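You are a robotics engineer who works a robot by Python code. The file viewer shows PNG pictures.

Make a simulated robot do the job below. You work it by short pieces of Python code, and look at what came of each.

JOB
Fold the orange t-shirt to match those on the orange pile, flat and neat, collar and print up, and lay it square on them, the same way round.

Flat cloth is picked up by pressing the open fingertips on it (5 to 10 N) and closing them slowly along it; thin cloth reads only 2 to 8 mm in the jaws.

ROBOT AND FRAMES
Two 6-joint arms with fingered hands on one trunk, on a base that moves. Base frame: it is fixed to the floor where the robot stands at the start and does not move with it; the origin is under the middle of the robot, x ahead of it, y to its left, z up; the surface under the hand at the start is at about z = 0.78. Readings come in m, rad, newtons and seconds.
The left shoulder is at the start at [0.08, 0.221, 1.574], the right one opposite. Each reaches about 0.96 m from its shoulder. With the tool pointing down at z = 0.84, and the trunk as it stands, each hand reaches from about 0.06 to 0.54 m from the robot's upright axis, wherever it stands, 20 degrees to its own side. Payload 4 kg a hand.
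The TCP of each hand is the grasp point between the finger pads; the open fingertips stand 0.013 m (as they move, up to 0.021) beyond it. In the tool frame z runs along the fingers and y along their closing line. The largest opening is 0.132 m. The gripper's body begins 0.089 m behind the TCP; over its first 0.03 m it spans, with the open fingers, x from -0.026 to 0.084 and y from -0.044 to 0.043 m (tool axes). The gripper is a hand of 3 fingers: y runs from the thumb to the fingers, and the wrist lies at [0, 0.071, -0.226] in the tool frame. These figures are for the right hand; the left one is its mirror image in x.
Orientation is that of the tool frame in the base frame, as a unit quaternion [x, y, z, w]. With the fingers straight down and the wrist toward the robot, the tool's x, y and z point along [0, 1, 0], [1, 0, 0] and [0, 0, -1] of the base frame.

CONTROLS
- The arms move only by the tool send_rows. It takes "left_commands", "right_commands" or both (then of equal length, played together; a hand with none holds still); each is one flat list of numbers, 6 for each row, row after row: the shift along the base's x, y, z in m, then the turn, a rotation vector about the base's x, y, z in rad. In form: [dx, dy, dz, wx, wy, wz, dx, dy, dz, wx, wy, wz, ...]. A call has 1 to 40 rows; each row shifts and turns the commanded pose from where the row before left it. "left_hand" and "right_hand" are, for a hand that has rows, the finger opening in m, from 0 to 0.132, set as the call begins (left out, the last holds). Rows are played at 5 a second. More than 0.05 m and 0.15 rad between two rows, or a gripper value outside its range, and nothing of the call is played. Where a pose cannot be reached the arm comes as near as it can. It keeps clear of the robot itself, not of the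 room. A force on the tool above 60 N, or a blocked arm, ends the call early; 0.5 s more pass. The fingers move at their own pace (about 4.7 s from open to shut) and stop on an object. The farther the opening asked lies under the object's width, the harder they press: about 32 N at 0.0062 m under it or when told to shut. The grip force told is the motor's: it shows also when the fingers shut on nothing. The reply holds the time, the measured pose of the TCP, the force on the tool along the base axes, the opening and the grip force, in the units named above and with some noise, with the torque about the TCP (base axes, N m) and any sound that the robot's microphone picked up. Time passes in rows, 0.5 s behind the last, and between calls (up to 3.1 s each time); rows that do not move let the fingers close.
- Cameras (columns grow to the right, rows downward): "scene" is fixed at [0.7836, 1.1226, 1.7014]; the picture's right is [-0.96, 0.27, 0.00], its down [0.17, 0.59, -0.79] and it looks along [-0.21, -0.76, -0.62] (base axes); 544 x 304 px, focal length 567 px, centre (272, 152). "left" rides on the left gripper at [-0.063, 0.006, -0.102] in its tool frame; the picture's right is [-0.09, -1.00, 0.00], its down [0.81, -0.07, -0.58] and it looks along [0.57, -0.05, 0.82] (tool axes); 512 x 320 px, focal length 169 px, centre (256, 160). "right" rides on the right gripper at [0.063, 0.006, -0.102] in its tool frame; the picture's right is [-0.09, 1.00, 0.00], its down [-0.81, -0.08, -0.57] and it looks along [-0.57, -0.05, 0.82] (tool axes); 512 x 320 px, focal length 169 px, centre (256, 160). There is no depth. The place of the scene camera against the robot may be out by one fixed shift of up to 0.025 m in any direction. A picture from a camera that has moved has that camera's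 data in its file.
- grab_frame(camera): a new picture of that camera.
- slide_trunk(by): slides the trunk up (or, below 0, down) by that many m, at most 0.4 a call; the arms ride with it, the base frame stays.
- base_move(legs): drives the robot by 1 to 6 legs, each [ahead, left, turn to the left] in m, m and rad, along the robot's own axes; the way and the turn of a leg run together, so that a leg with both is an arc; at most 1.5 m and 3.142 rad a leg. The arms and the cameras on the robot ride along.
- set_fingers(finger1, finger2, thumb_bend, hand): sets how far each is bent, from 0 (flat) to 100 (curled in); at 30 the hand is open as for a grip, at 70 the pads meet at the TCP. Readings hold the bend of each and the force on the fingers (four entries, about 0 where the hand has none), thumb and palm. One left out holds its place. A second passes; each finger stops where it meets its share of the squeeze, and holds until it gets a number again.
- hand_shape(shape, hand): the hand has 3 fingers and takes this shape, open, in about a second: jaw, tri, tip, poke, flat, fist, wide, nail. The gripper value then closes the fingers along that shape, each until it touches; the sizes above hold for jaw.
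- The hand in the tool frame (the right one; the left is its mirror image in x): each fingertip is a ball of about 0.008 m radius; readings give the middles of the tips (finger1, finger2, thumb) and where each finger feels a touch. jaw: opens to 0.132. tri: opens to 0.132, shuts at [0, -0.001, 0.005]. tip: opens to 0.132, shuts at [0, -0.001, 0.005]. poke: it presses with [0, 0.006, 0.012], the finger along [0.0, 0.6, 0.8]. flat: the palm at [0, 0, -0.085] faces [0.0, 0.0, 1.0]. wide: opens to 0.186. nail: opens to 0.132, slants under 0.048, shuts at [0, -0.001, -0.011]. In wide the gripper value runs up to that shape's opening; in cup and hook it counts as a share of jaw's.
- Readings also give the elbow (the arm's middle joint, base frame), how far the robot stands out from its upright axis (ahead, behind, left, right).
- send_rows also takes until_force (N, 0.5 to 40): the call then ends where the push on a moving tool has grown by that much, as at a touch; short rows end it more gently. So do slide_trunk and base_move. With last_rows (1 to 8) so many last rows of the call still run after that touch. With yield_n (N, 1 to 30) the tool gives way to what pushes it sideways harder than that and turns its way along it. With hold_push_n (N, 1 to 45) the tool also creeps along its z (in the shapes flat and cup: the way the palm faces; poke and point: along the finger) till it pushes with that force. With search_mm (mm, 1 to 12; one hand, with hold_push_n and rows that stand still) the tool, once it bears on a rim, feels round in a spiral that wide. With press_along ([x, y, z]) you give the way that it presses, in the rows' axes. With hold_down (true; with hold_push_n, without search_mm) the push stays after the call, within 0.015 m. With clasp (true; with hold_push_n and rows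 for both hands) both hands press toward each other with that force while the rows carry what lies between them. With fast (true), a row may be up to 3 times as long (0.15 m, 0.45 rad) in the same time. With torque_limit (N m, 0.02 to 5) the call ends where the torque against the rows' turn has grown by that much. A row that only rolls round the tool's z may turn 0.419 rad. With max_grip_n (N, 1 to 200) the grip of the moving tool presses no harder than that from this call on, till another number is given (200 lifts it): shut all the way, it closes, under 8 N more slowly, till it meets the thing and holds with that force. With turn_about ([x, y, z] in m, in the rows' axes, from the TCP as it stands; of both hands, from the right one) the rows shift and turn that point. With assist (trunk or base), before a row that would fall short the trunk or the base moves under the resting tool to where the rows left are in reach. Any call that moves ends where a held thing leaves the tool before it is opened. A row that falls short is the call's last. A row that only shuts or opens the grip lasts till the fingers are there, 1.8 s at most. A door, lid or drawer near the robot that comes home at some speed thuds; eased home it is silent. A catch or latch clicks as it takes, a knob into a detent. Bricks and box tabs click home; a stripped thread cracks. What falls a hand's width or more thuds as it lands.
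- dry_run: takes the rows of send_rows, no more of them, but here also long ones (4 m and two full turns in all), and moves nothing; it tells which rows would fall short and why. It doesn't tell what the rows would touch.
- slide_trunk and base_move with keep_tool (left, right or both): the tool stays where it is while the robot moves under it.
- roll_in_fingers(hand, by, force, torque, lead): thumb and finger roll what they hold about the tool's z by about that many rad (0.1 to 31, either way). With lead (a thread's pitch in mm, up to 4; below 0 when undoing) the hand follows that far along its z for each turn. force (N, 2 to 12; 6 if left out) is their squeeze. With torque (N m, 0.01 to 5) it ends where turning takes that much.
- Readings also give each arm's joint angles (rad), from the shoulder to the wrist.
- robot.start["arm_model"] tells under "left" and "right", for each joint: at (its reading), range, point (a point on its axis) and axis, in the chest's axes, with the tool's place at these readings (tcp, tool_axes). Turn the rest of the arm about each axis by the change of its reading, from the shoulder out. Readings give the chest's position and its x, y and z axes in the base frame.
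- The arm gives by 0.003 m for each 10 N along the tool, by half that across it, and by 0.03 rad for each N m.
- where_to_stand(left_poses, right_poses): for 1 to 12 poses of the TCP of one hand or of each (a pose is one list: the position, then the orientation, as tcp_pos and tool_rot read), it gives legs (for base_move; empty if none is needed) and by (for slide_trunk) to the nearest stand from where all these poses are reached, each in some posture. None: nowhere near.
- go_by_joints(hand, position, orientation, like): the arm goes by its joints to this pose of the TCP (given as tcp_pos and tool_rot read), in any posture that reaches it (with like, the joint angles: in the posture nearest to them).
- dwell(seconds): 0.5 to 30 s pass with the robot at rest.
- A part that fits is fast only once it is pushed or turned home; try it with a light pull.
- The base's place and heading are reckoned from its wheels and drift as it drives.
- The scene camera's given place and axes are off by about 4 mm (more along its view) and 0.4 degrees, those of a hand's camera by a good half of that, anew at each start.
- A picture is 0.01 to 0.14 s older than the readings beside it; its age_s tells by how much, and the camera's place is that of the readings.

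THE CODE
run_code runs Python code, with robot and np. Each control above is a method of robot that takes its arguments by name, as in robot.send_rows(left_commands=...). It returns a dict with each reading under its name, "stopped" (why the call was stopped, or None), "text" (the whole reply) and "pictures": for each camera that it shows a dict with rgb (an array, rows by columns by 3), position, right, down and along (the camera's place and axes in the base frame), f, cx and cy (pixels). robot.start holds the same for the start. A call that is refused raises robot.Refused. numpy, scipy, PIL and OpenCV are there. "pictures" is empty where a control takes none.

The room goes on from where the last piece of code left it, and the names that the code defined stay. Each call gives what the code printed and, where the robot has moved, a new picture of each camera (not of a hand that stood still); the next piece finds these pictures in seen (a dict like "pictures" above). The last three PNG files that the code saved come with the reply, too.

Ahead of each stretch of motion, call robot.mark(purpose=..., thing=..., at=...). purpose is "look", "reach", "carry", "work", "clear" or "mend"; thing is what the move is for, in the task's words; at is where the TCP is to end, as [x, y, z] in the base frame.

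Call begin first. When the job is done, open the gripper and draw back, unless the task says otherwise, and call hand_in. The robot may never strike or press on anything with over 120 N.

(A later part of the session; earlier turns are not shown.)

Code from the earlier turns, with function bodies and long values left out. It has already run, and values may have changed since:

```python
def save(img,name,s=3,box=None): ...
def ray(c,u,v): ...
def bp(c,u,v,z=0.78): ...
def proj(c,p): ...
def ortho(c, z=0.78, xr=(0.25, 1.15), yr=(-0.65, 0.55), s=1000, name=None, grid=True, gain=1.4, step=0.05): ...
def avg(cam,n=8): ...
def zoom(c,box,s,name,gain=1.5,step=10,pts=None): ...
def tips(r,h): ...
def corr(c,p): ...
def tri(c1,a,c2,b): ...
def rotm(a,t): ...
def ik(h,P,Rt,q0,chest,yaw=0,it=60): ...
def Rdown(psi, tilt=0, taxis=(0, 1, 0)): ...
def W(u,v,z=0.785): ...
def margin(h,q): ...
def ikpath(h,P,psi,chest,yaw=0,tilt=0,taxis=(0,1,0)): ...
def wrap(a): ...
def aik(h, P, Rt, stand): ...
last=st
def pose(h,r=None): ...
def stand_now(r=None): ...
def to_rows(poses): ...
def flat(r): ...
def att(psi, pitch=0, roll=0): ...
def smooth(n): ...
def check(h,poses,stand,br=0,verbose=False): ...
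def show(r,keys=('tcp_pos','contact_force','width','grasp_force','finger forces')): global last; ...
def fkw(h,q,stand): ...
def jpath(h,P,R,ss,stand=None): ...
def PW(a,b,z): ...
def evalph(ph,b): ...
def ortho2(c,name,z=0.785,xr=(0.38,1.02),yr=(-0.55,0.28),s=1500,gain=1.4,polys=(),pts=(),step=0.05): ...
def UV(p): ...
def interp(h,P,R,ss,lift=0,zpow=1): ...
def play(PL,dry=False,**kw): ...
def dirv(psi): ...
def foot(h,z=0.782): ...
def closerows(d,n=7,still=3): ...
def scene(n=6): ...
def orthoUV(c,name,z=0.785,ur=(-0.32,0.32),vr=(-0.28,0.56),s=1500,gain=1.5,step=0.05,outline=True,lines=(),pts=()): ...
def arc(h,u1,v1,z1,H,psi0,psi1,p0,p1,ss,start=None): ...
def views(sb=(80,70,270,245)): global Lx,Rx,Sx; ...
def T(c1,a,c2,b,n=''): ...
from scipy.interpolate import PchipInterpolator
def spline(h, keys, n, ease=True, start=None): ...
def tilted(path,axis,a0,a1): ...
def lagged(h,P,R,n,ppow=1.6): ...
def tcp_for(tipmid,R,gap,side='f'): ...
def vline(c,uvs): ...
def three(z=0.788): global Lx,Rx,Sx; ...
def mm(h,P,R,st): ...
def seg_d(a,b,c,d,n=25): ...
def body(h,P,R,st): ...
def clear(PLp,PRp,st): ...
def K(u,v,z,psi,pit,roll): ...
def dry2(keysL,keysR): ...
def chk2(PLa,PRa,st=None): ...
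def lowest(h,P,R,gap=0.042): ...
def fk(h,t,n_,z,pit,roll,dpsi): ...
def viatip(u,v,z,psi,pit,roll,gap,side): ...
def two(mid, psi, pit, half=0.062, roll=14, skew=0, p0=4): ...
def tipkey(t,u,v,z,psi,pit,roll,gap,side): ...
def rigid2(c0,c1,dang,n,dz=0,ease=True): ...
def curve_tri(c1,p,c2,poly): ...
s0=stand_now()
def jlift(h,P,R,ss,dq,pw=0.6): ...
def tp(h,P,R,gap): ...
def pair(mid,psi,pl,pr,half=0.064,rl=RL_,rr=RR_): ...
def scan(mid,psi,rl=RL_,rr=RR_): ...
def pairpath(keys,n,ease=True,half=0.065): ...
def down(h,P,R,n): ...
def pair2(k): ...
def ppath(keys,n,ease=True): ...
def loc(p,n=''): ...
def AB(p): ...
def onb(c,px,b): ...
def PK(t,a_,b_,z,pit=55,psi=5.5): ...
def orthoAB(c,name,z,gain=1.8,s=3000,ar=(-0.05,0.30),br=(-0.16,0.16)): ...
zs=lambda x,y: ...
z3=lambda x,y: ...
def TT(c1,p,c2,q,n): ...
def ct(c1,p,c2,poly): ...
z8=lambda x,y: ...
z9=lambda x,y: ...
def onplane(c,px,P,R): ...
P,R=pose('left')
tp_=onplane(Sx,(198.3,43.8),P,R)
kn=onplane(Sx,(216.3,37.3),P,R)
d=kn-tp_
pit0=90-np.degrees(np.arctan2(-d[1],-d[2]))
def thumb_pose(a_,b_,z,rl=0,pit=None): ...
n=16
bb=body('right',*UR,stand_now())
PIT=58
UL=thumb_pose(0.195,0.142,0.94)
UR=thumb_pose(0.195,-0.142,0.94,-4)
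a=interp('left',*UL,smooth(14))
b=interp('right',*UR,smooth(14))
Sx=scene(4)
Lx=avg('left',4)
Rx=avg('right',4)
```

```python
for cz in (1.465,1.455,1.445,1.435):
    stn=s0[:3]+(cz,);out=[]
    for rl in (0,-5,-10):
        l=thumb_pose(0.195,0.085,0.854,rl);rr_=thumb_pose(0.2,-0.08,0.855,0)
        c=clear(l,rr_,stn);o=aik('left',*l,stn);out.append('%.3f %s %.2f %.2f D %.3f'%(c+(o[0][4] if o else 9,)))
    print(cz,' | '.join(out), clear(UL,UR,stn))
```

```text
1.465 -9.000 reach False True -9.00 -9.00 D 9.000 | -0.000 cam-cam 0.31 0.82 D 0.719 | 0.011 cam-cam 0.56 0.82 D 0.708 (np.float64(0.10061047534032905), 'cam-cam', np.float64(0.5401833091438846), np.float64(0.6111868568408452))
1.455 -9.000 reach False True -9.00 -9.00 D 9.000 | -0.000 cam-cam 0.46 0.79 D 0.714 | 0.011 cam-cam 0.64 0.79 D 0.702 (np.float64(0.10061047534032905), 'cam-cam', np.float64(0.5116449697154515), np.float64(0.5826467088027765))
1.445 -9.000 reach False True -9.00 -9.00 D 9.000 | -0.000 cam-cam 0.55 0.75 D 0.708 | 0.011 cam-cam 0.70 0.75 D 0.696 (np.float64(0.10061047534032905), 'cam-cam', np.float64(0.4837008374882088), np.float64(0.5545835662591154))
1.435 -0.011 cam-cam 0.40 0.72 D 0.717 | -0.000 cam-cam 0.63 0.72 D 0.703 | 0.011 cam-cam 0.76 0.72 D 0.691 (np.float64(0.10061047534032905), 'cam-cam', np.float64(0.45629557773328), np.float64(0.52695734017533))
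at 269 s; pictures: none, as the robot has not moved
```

```python
stn=s0[:3]+(1.462,)
def tpath(h,keys,n,ease=True):
    Kk=np.array(keys,float);Kk[0,1:4]=AB(tips(last,h)[2]) if Kk[0,1]<-1 else Kk[0,1:4]
    f=PchipInterpolator(Kk[:,0],Kk[:,1:]);o=[thumb_pose(*k[:3],k[3],k[4]) for k in f(smooth(n) if ease else np.linspace(0,1,n+1))];return o
for l,rr_ in((thumb_pose(0.195,0.095,0.854,-6,62),thumb_pose(0.206,-0.085,0.854,2,54)),(thumb_pose(0.195,0.083,0.854,-8,62),thumb_pose(0.206,-0.078,0.854,4,54))):
    print(clear(l,rr_,stn),aik('left',*l,stn)[0][4])
    for h,(P,R) in(('left',l),('right',rr_)):
        print('  ',h,'knuckle',AB(P+R@np.array([0,-0.056,-0.0445])),'fingers',[AB(P+R@np.array([x,0.0305,0.005])).tolist() for x in(-0.012,0.012)],'cam z',AB(body(h,P,R,stn)['caps']['cam'][1]))
print([AB(tips(last,h)[2]) for h in('left','right')])
```

```text
(np.float64(0.025963421419809635), 'cam-cam', np.float64(0.5606895365008276), np.float64(0.7613750663797878)) 0.7078067725792428
   left knuckle [0.1409 0.1    0.8539] fingers [[0.2238, 0.0829, 0.9077], [0.2261, 0.1068, 0.9066]] cam z [0.1098 0.0398 0.9406]
   right knuckle [ 0.1522 -0.0867  0.8616] fingers [[0.2434, -0.0969, 0.9022], [0.2427, -0.073, 0.9027]] cam z [ 0.137  -0.0219  0.9492]
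(np.float64(0.016196772988535075), 'cam-cam', np.float64(0.5070962831223427), np.float64(0.7491094249920804)) 0.711231458318953
   left knuckle [0.1411 0.0897 0.8538] fingers [[0.2235, 0.0709, 0.9079], [0.2264, 0.0947, 0.9064]] cam z [0.1082 0.0319 0.9415]
   right knuckle [ 0.1523 -0.0813  0.8615] fingers [[0.2437, -0.0899, 0.902], [0.2424, -0.0659, 0.903]] cam z [ 0.1353 -0.0188  0.9505]
[array([0.1959, 0.1426, 0.9384]), array([ 0.1951, -0.1409,  0.9376])]
at 269 s; pictures: none, as the robot has not moved
```

```python
show(robot.slide_trunk(by=-0.071))
print([AB(tips(last,h)[2]) for h in('left','right')])
tl,tr_=[AB(tips(last,h)[2]) for h in('left','right')]
n=12
a=tpath('left',[(0,*tl,0,58),(0.35,0.195,0.126,0.861,-3,60),(0.7,0.195,0.108,0.855,-5,62),(1,0.195,0.095,0.8545,-6,62)],n)
b=tpath('right',[(0,*tr_,-4,58),(0.35,0.205,-0.122,0.867,-1,56),(0.7,0.206,-0.102,0.857,1,55),(1,0.206,-0.085,0.8545,2,55)],n)
a[0]=pose('left');b[0]=pose('right');chk2(a,b)
robot.mark(purpose='work',thing='side flaps of the folded orange t-shirt (tuck in to square it)',at=[float(x) for x in a[-1][0]])
r=play({'left':a,'right':b},until_force=6)
print([AB(tips(last,h)[2]) for h in('left','right')])
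Sx=scene(6);Lx=avg('left',4);Rx=avg('right',4)
zoom(Sx,(60,20,200,125),10,'a.png',step=0,gain=2.0)
zoom(Lx,(200,0,512,260),4,'b.png',step=0,gain=1.9)
zoom(Rx,(0,0,312,260),4,'c.png',step=0,gain=2.8)
```

```text
t 270.4 stopped: None | base [0.2243, -0.0563, -0.193] chest [0.2263, -0.0591, 1.4647]
   left tcp_pos=[0.8706, -0.2638, 0.8973] contact_force=[-0.5, 1.3, 0.0] width=0.0446 grasp_force=0.0 finger forces=[0.0, 0.0, 0.0, 0.1, 0.0, 0.0]
   right tcp_pos=[0.898, -0.5455, 0.8973] contact_force=[0.1, -0.3, -1.3] width=0.046 grasp_force=0.1 finger forces=[0.0, 0.0, 0.0, 0.1, 0.1, 0.0]
[array([0.1955, 0.1426, 0.8682]), array([ 0.1954, -0.1407,  0.8674])]
clear min 0.025 cam-cam at 12 | margins L 0.54 R 0.78
   L max step 0.006 m 0.018 rad
   R max step 0.007 m 0.016 rad
t 273.7 stopped: None | base [0.2243, -0.0563, -0.193] chest [0.2257, -0.0589, 1.4648]
   left tcp_pos=[0.8734, -0.3102, 0.8824] contact_force=[-1.0, 2.8, 1.2] width=0.046 grasp_force=0.1 finger forces=[0.0, 0.0, 0.0, 0.1, 0.0, 0.0]
   right tcp_pos=[0.9048, -0.4886, 0.8813] contact_force=[-0.1, -2.2, 0.7] width=0.0453 grasp_force=0.1 finger forces=[0.0, 0.1, 0.1, 0.0, 0.1, 0.0]
[array([0.1957, 0.0952, 0.8534]), array([ 0.207 , -0.0857,  0.8543])]
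at 274 s; pictures: scene, right, left, a.png, b.png, c.png
```

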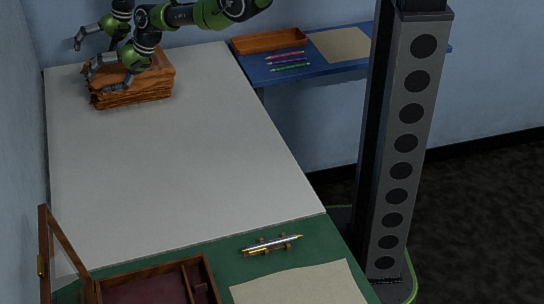

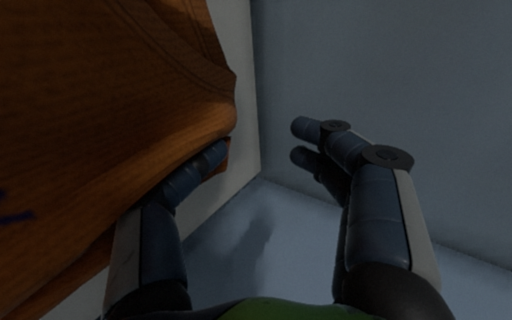

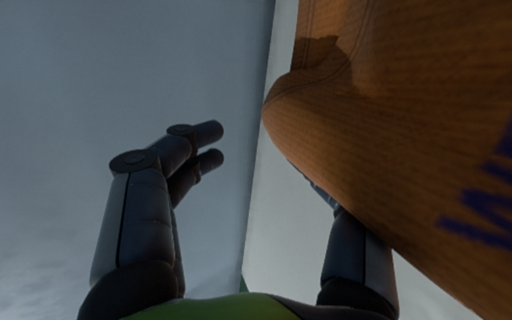

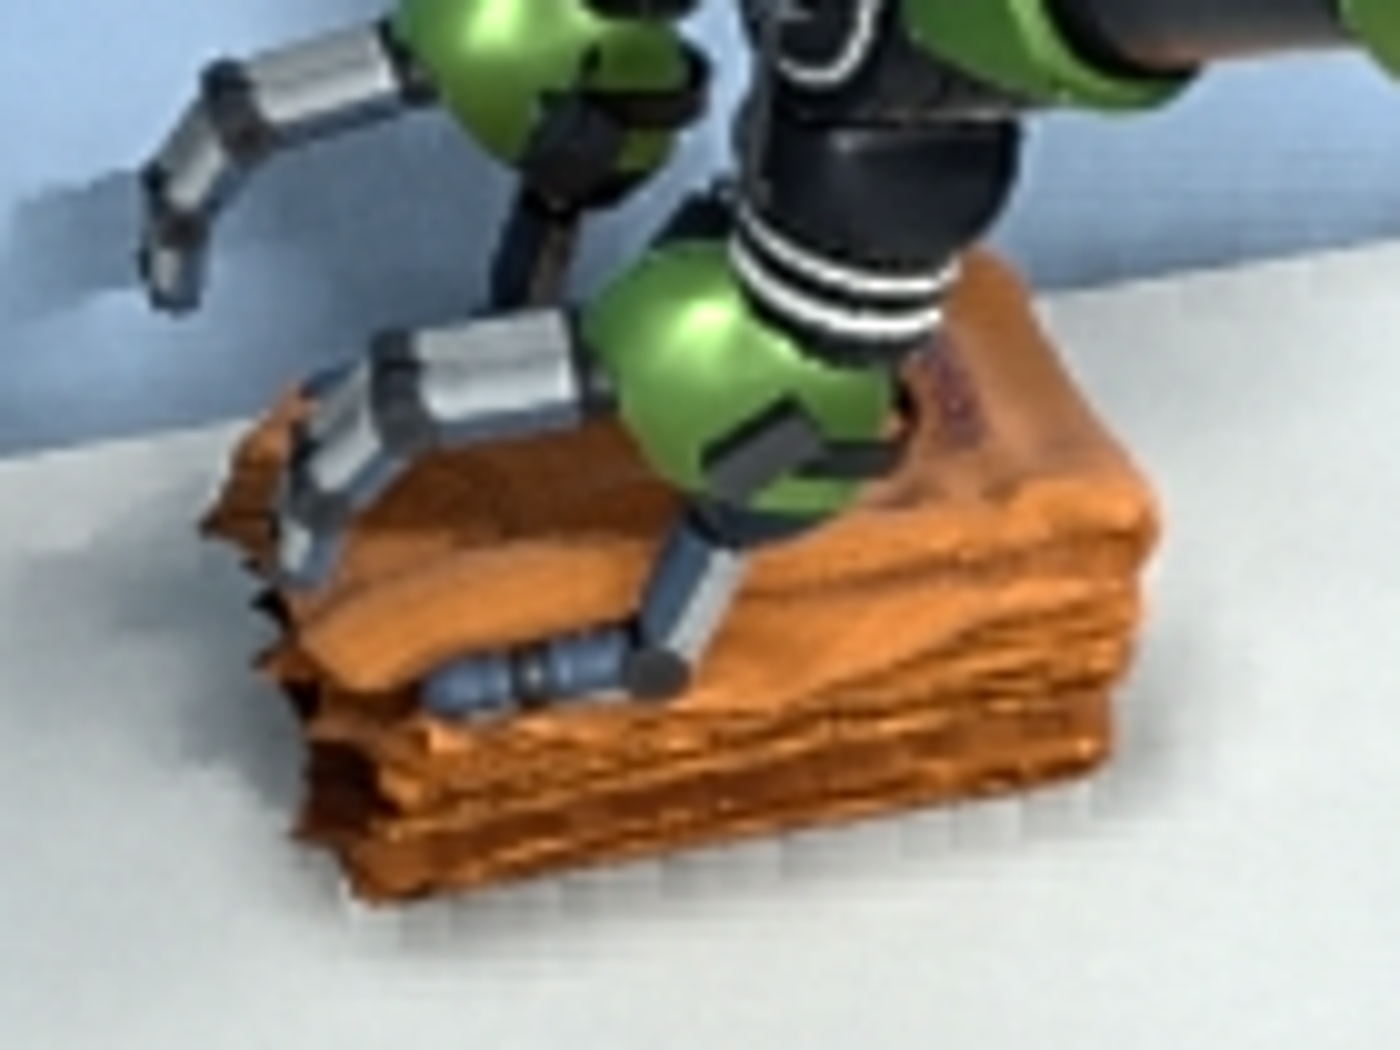

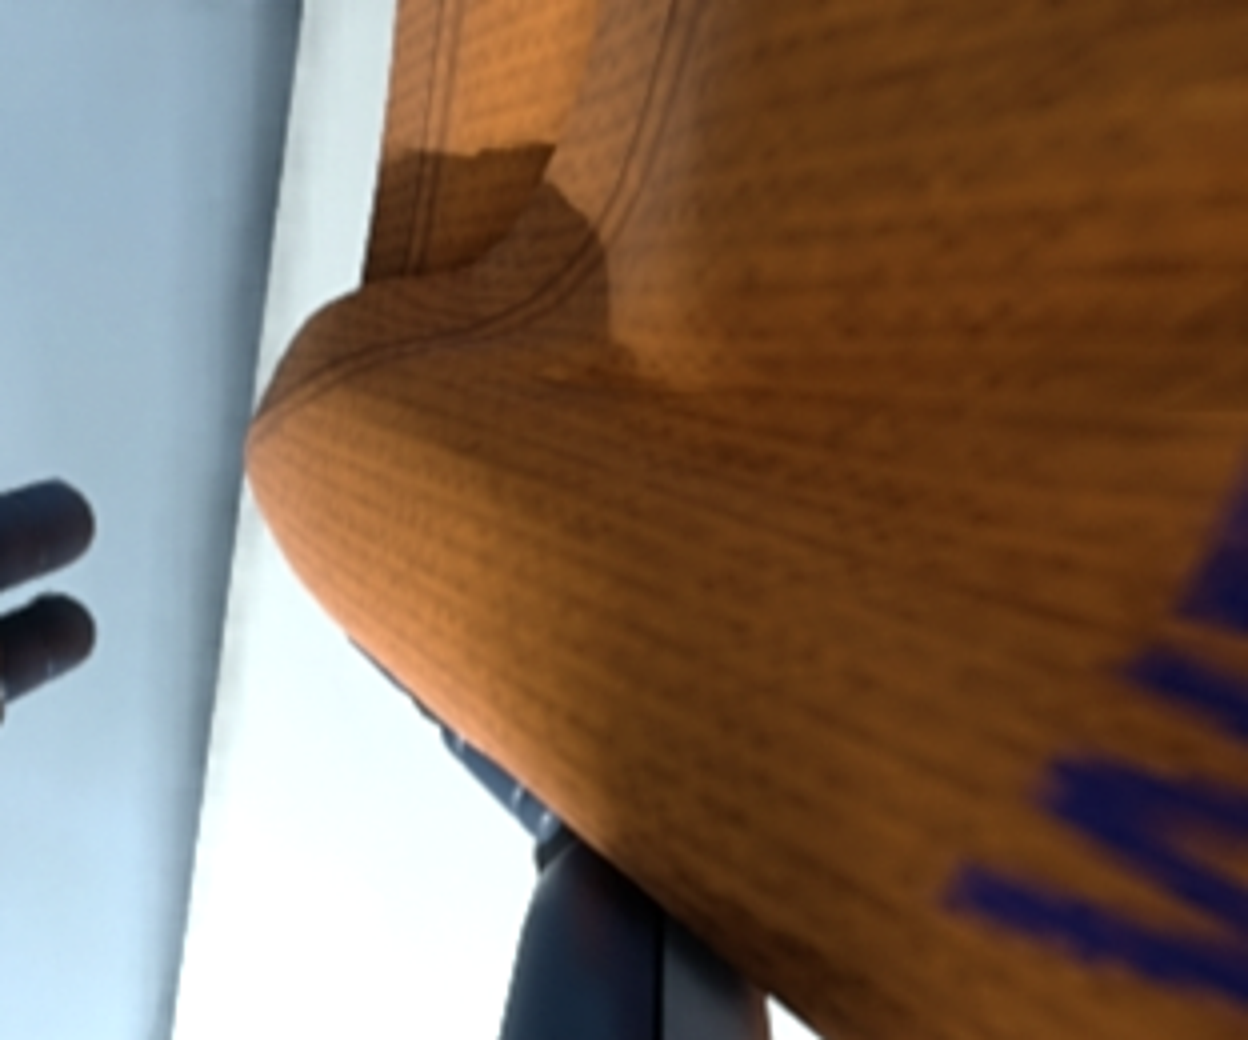

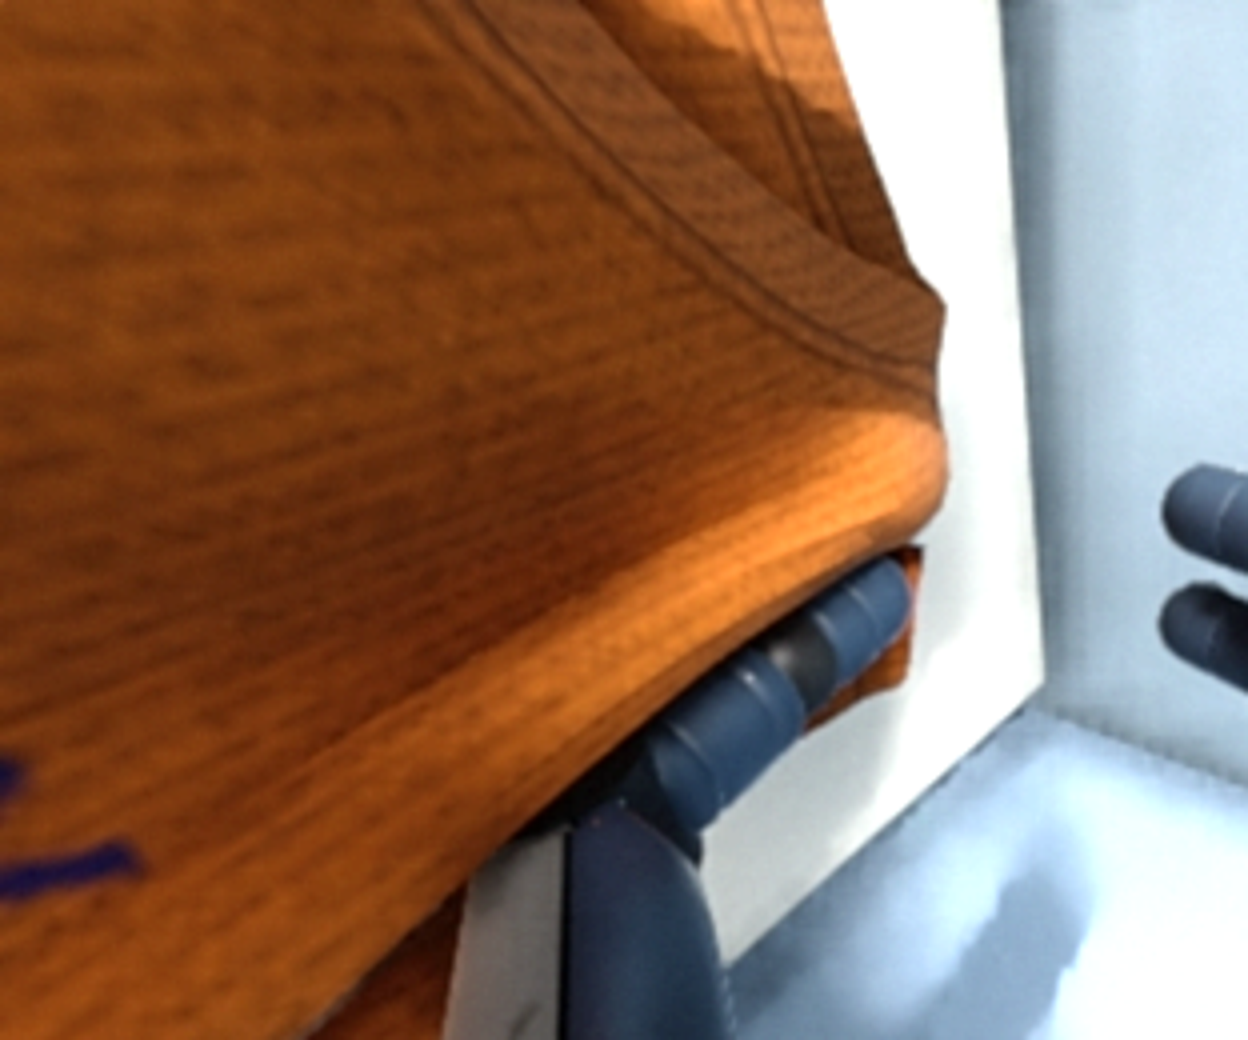

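```python
tl,tr_=[AB(tips(last,h)[2]) for h in('left','right')]
a=tpath('left',[(0,*tl,-6,62),(1,0.195,0.087,0.8545,-7.5,62)],3);b=tpath('right',[(0,*tr_,2,55),(1,0.206,-0.078,0.855,3.5,55)],3)
a[0]=pose('left');b[0]=pose('right')
a2=tpath('left',[(0,0.195,0.087,0.8545,-7.5,62),(0.15,0.195,0.090,0.8605,-7.5,62),(0.42,0.195,0.115,0.870,-6,62),(0.68,0.193,0.137,0.893,-4,61),(1,0.185,0.142,0.94,-3,60)],14,ease=False)
b2=tpath('right',[(0,0.206,-0.078,0.855,3.5,55),(0.15,0.206,-0.081,0.861,3.5,55),(0.42,0.206,-0.106,0.873,1,55),(0.68,0.203,-0.130,0.897,-1,56),(1,0.19,-0.137,0.94,-3,57)],14,ease=False)
a+=a2[1:];b+=b2[1:];chk2(a,b)
robot.mark(purpose='work',thing='side flaps of the folded orange t-shirt (tuck in to square it)',at=[float(x) for x in a[-1][0]])
r=play({'left':a,'right':b})
Sx=scene(6);Lx=avg('left',4);Rx=avg('right',4)
zoom(Sx,(60,20,200,125),10,'a.png',step=0,gain=2.0)
orthoAB(Lx,'b.png',0.85,1.8,ar=(0.06,0.28),br=(0.0,0.16),s=5000);orthoAB(Rx,'c.png',0.85,2.6,ar=(0.06,0.28),br=(-0.16,0.0),s=5000)
```

```text
clear min 0.017 cam-cam at 3 | margins L 0.51 R 0.58
   L max step 0.013 m 0.014 rad
   R max step 0.012 m 0.015 rad
t 278.1 stopped: None | base [0.2243, -0.0563, -0.193] chest [0.2257, -0.059, 1.4648]
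   left tcp_pos=[0.8587, -0.2645, 0.9681] contact_force=[-0.3, 1.1, -0.3] width=0.0458 grasp_force=0.0 finger forces=[0.1, 0.0, 0.1, 0.0, 0.0, 0.0]
   right tcp_pos=[0.8927, -0.5414, 0.9672] contact_force=[0.1, -0.5, -1.5] width=0.046 grasp_force=0.0 finger forces=[0.1, 0.0, 0.0, 0.0, 0.0, 0.0]
at 278 s; pictures: scene, right, left, a.png, b.png, c.png
```

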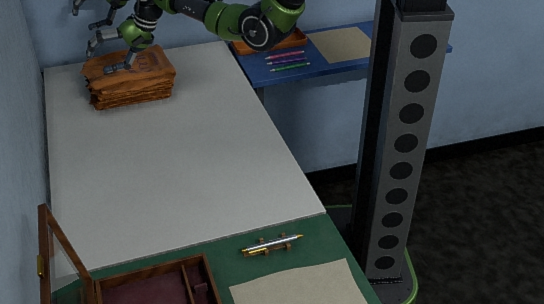

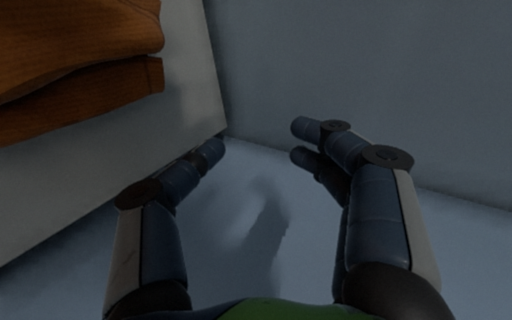

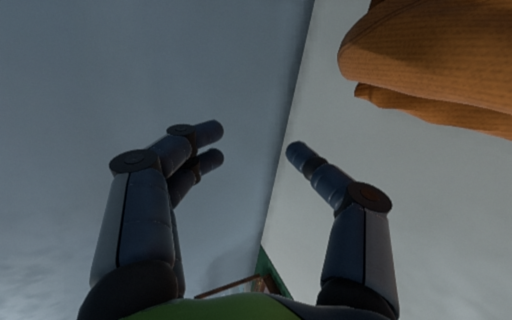

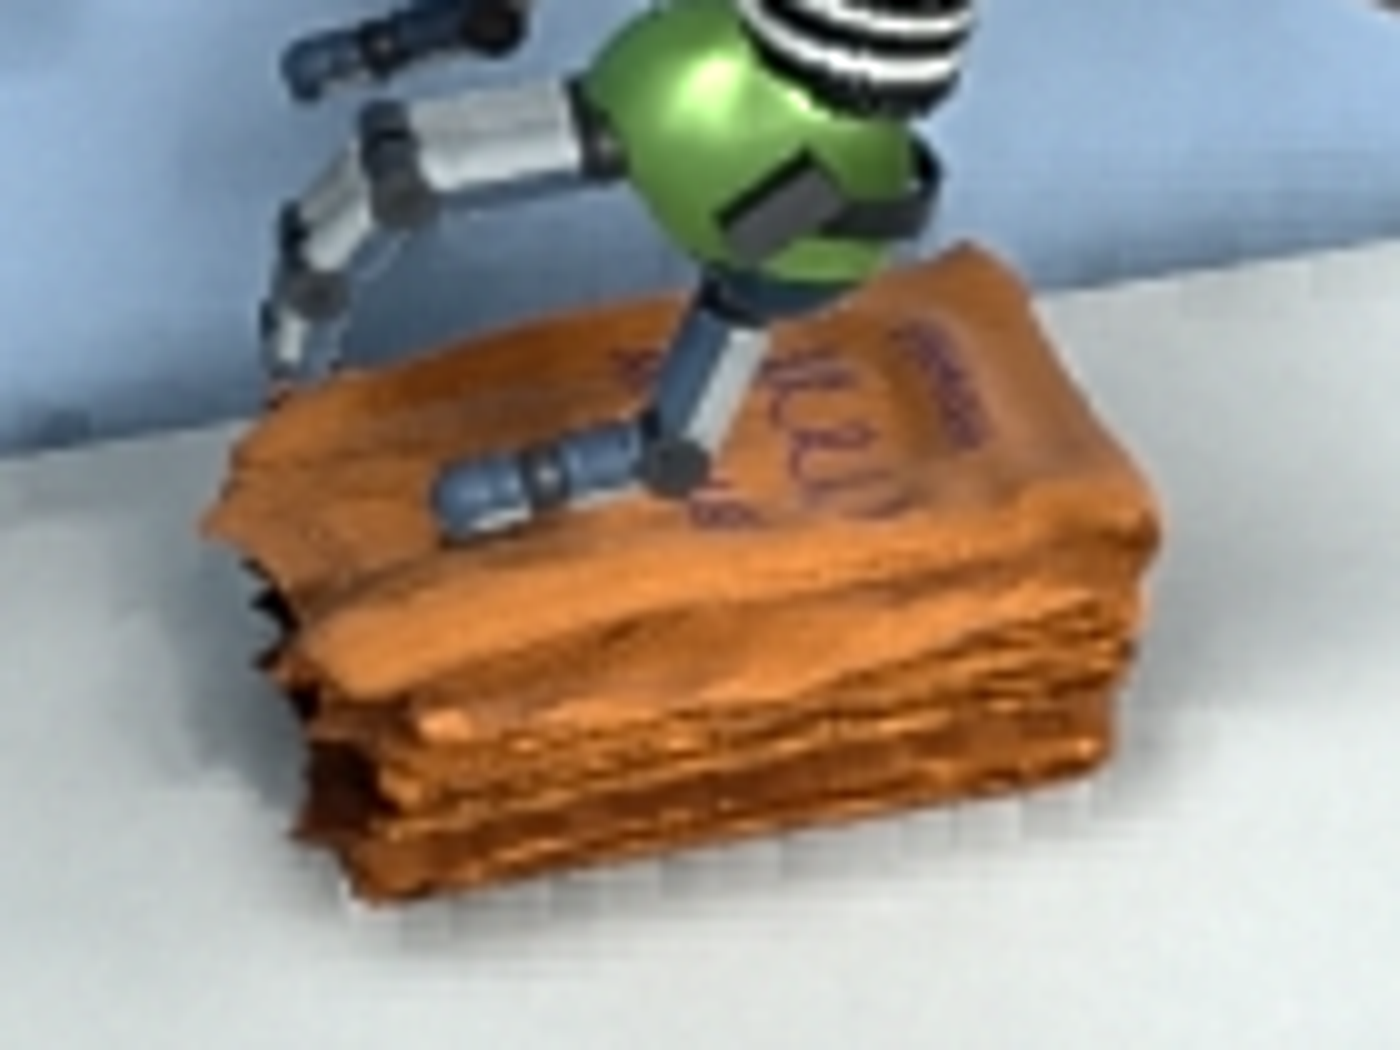

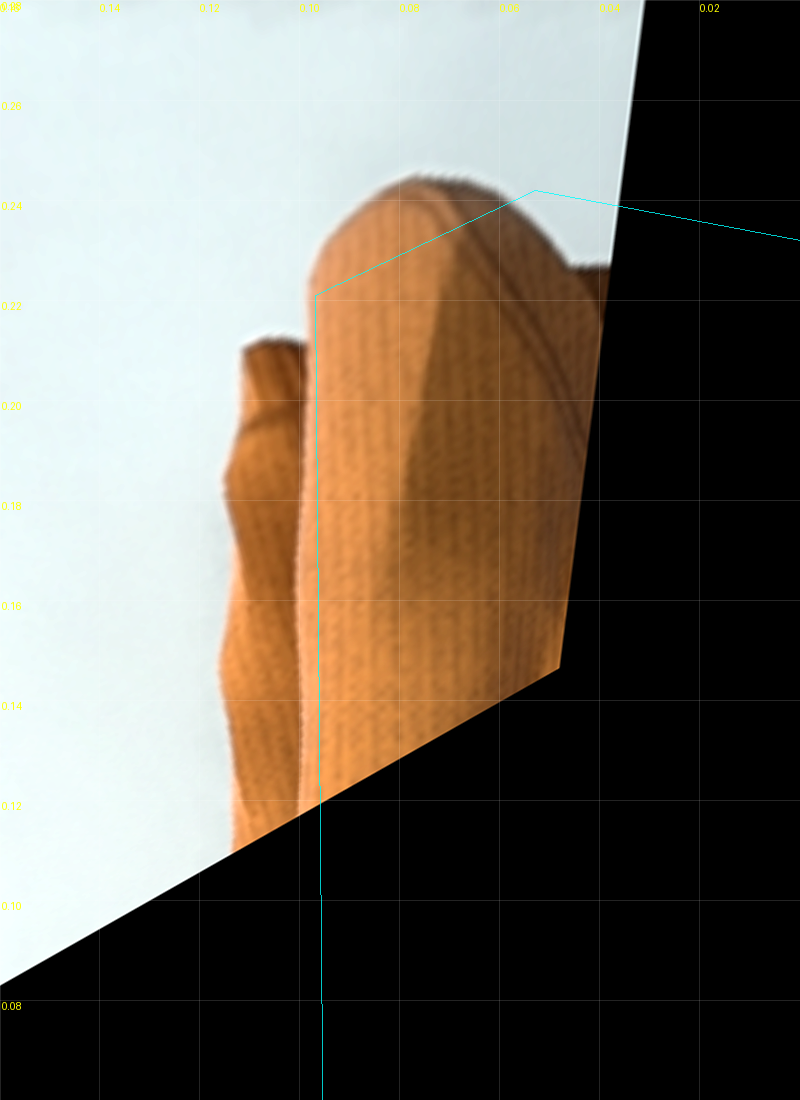

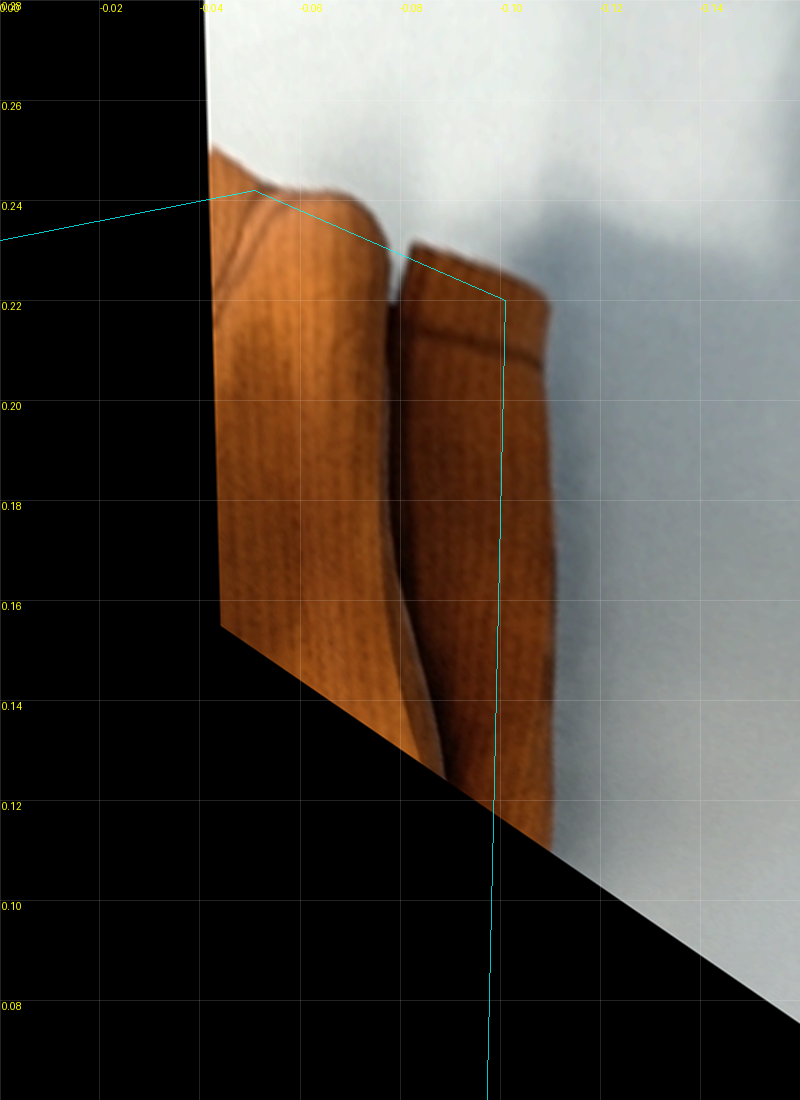

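```python
for p in((300,390),(380,362),(450,335),(520,315),(600,300),(680,293),(880,283),(965,243)):
    print('R ridge',p,[onb(Sx,zs(*p),b_)[[0,2]].tolist() for b_ in(-0.06,-0.075,-0.09)])
for p in((310,630),(400,588),(500,555),(600,538),(750,535)):
    print('L ridge',p,[onb(Sx,zs(*p),b_)[[0,2]].tolist() for b_ in(0.065,0.08,0.09)])
for p in((430,742),(550,715),(700,708),(800,695),(900,655)):
    print('L hem low',p,[onb(Sx,zs(*p),b_)[[0,2]].tolist() for b_ in(0.105,0.113)])
print(AB(Lx['position']),AB(Rx['position']))
zoom(Lx,(300,0,512,160),7,'a.png',step=0,gain=2.0);zoom(Rx,(0,0,212,160),7,'b.png',step=0,gain=3.0)
```

```text
R ridge (300, 390) [[0.2149, 0.8748], [0.2146, 0.8671], [0.2144, 0.8593]]
R ridge (380, 362) [[0.1908, 0.8794], [0.1903, 0.8717], [0.1898, 0.864]]
R ridge (450, 335) [[0.1695, 0.8843], [0.1688, 0.8766], [0.1681, 0.869]]
R ridge (520, 315) [[0.1486, 0.8869], [0.1477, 0.8793], [0.1468, 0.8716]]
R ridge (600, 300) [[0.1249, 0.8874], [0.1237, 0.8798], [0.1226, 0.8721]]
R ridge (680, 293) [[0.1014, 0.8853], [0.1, 0.8777], [0.0987, 0.87]]
R ridge (880, 283) [[0.0421, 0.8775], [0.0402, 0.8698], [0.0383, 0.862]]
R ridge (965, 243) [[0.0149, 0.8859], [0.0127, 0.8783], [0.0106, 0.8706]]
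L ridge (310, 630) [[0.2287, 0.866], [0.2288, 0.8745], [0.2289, 0.8802]]
L ridge (400, 588) [[0.2025, 0.874], [0.2029, 0.8825], [0.2032, 0.8881]]
L ridge (500, 555) [[0.174, 0.8787], [0.1747, 0.8871], [0.1752, 0.8927]]
L ridge (600, 538) [[0.1462, 0.8784], [0.1472, 0.8868], [0.1479, 0.8923]]
L ridge (750, 535) [[0.105, 0.8707], [0.1064, 0.8792], [0.1073, 0.8849]]
L hem low (430, 742) [[0.2045, 0.8472], [0.2047, 0.852]]
L hem low (550, 715) [[0.1713, 0.8486], [0.1717, 0.8534]]
L hem low (700, 708) [[0.1305, 0.8418], [0.1312, 0.8466]]
L hem low (800, 695) [[0.1026, 0.8399], [0.1034, 0.8447]]
L hem low (900, 655) [[0.0731, 0.8467], [0.0741, 0.8515]]
[0.1084 0.0851 1.0255] [ 0.1248 -0.0689  1.0278]
at 278 s; pictures: a.png, b.png
```

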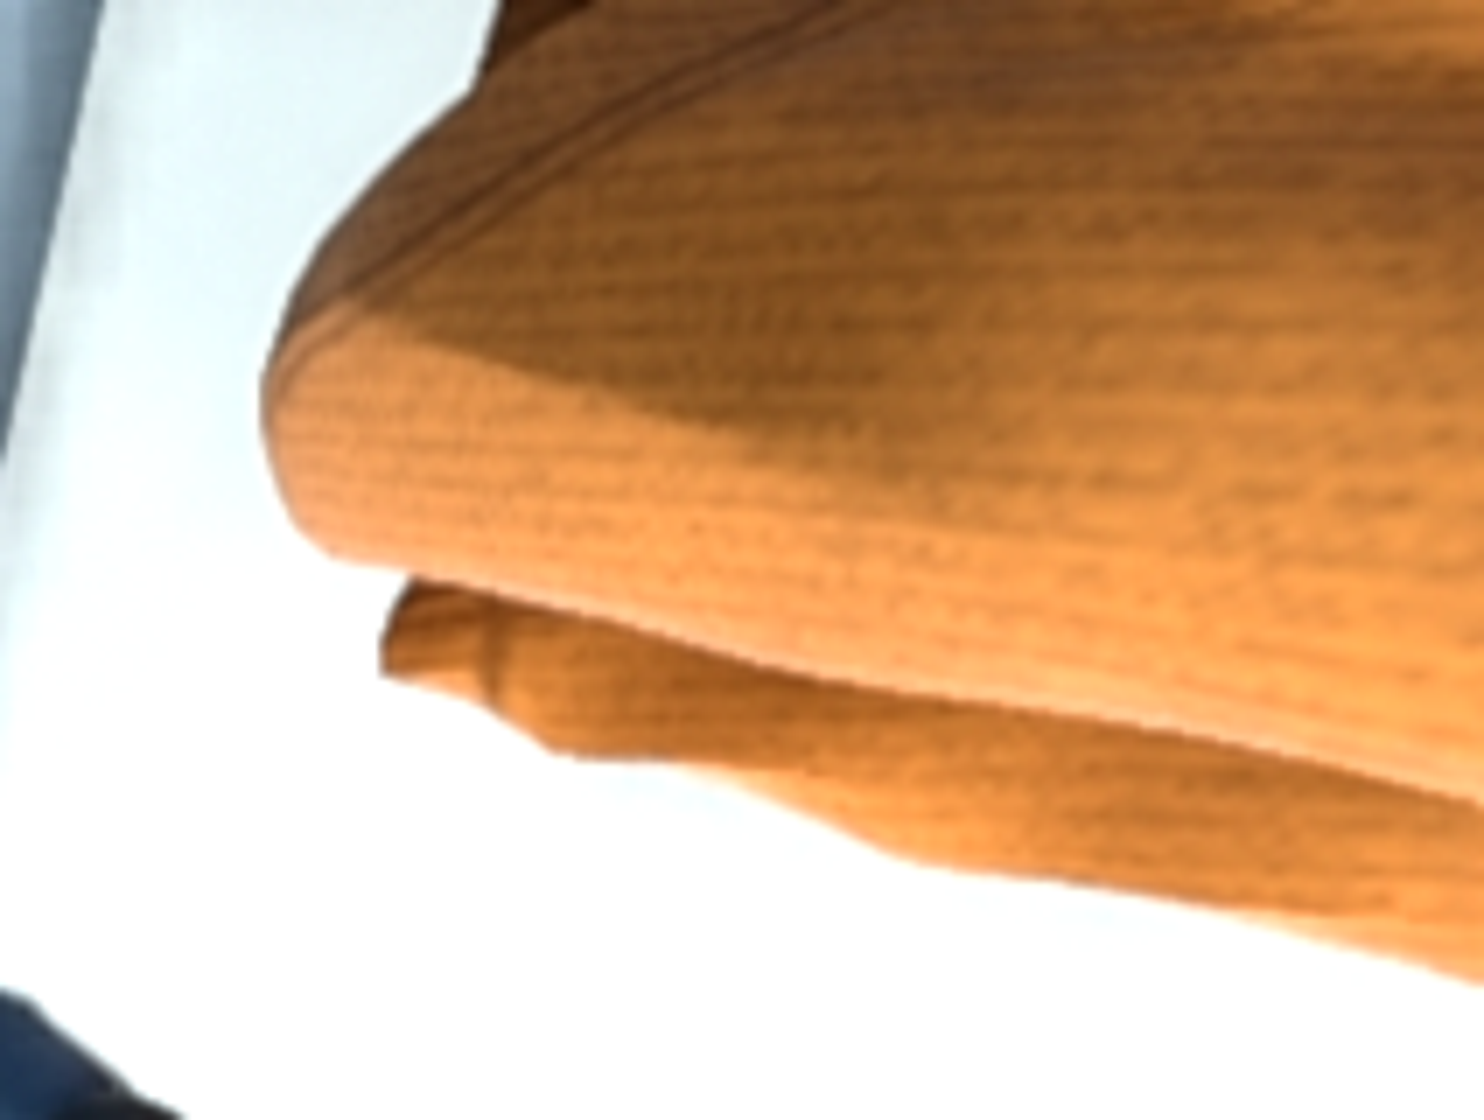

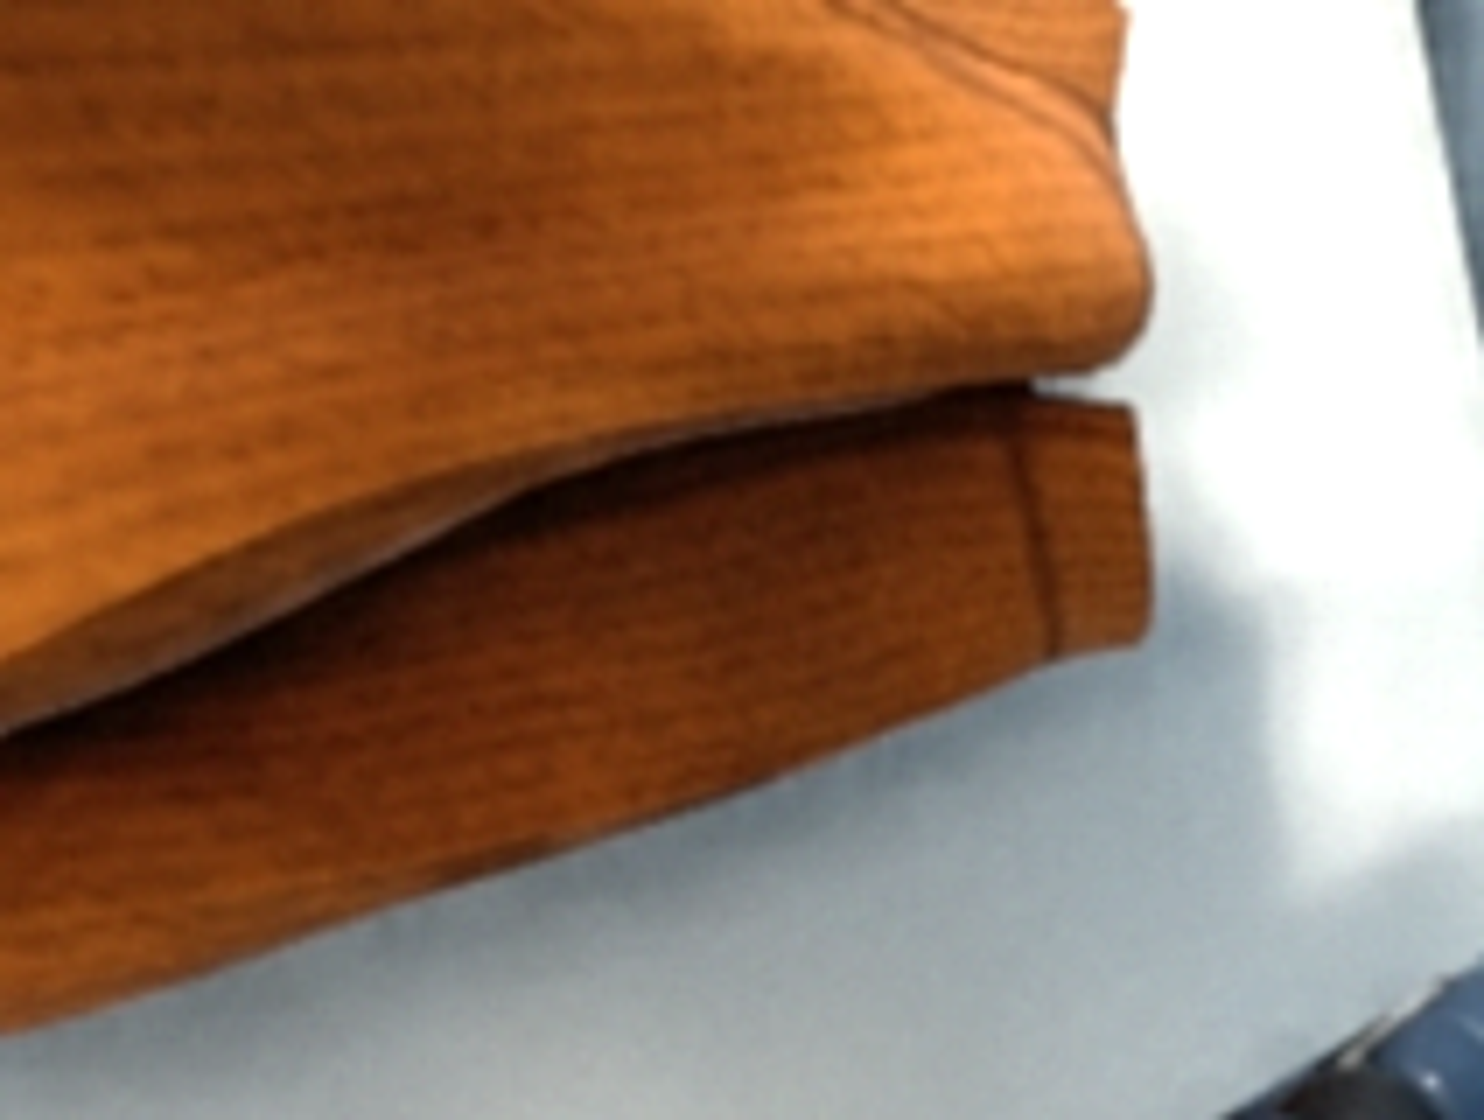

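```python
tl,tr_=[AB(tips(last,h)[2]) for h in('left','right')]
n=16
a=tpath('left',[(0,*tl,-3,60),(0.5,0.210,0.072,0.906,-12,60),(0.65,0.210,0.070,0.890,-12,60),(1,0.210,0.074,0.863,-12,60)],n)
b=tpath('right',[(0,*tr_,-3,57),(0.5,0.188,-0.062,0.904,13,60),(0.65,0.188,-0.061,0.887,13,60),(1,0.188,-0.074,0.863,13,60)],n)
a[0]=pose('left');b[0]=pose('right');chk2(a,b)
print([round(aik('left',*x,stand_now())[0][4],3) for x in a[::4]],AB(body('right',*b[-1],stand_now())['caps']['fore'][1]))
for h,(P,R) in(('left',a[-1]),('right',b[-1])): print(h,'knuckle',AB(P+R@np.array([0,-0.056,-0.0445])))
print(robot.dry_run(left_commands=flat(to_rows(a)),right_commands=flat(to_rows(b)))['text'])
```

```text
clear min 0.011 cam-cam at 10 | margins L 0.49 R 0.56
   L max step 0.013 m 0.026 rad
   R max step 0.012 m 0.047 rad
[np.float64(0.632), np.float64(0.661), np.float64(0.69), np.float64(0.707), np.float64(0.712)] [ 0.0453 -0.1255  1.0623]
left knuckle [0.1566 0.084  0.8644]
right knuckle [ 0.1347 -0.0848  0.8643]
every row is in reach
left fingertips at the last pose, as now bent (base frame): [[0.91, -0.341, 0.916], [0.913, -0.317, 0.914], [0.879, -0.332, 0.861]]
right fingertips at the last pose, as now bent (base frame): [[0.9, -0.466, 0.917], [0.907, -0.489, 0.914], [0.872, -0.481, 0.861]]
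at 278 s; pictures: scene
```

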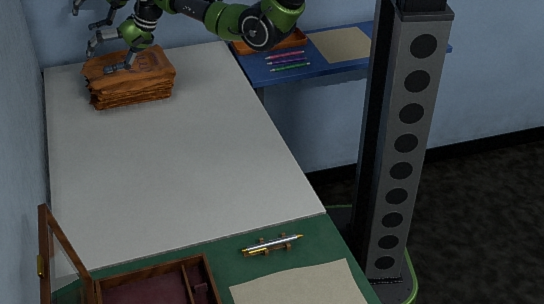

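```python
robot.mark(purpose='work',thing='folded orange t-shirt (pat flat)',at=[float(x) for x in a[-1][0]])
r=play({'left':a+[a[-1]]*2,'right':b+[b[-1]]*2})
print([AB(tips(last,h)[2]) for h in('left','right')])
Sx=scene(6);Lx=avg('left',3);Rx=avg('right',3)
zoom(Sx,(60,20,200,125),10,'a.png',step=0,gain=2.0)
zoom(Lx,(200,0,512,260),3,'b.png',step=0,gain=1.9)
zoom(Rx,(0,0,312,260),3,'c.png',step=0,gain=2.8)
```

```text
t 281.7 stopped: None | base [0.2243, -0.0563, -0.193] chest [0.2259, -0.0591, 1.4648]
   left tcp_pos=[0.8924, -0.3302, 0.8908] contact_force=[-0.9, 0.9, 1.5] width=0.0455 grasp_force=0.0 finger forces=[0.1, 0.0, 0.1, 0.1, 0.0, 0.0]
   right tcp_pos=[0.884, -0.4808, 0.8917] contact_force=[-0.4, 0.1, -1.0] width=0.046 grasp_force=0.1 finger forces=[0.0, 0.0, 0.1, 0.1, 0.0, 0.1]
[array([0.2123, 0.0726, 0.8609]), array([ 0.1886, -0.0747,  0.8629])]
at 282 s; pictures: scene, right, left, a.png, b.png, c.png
```

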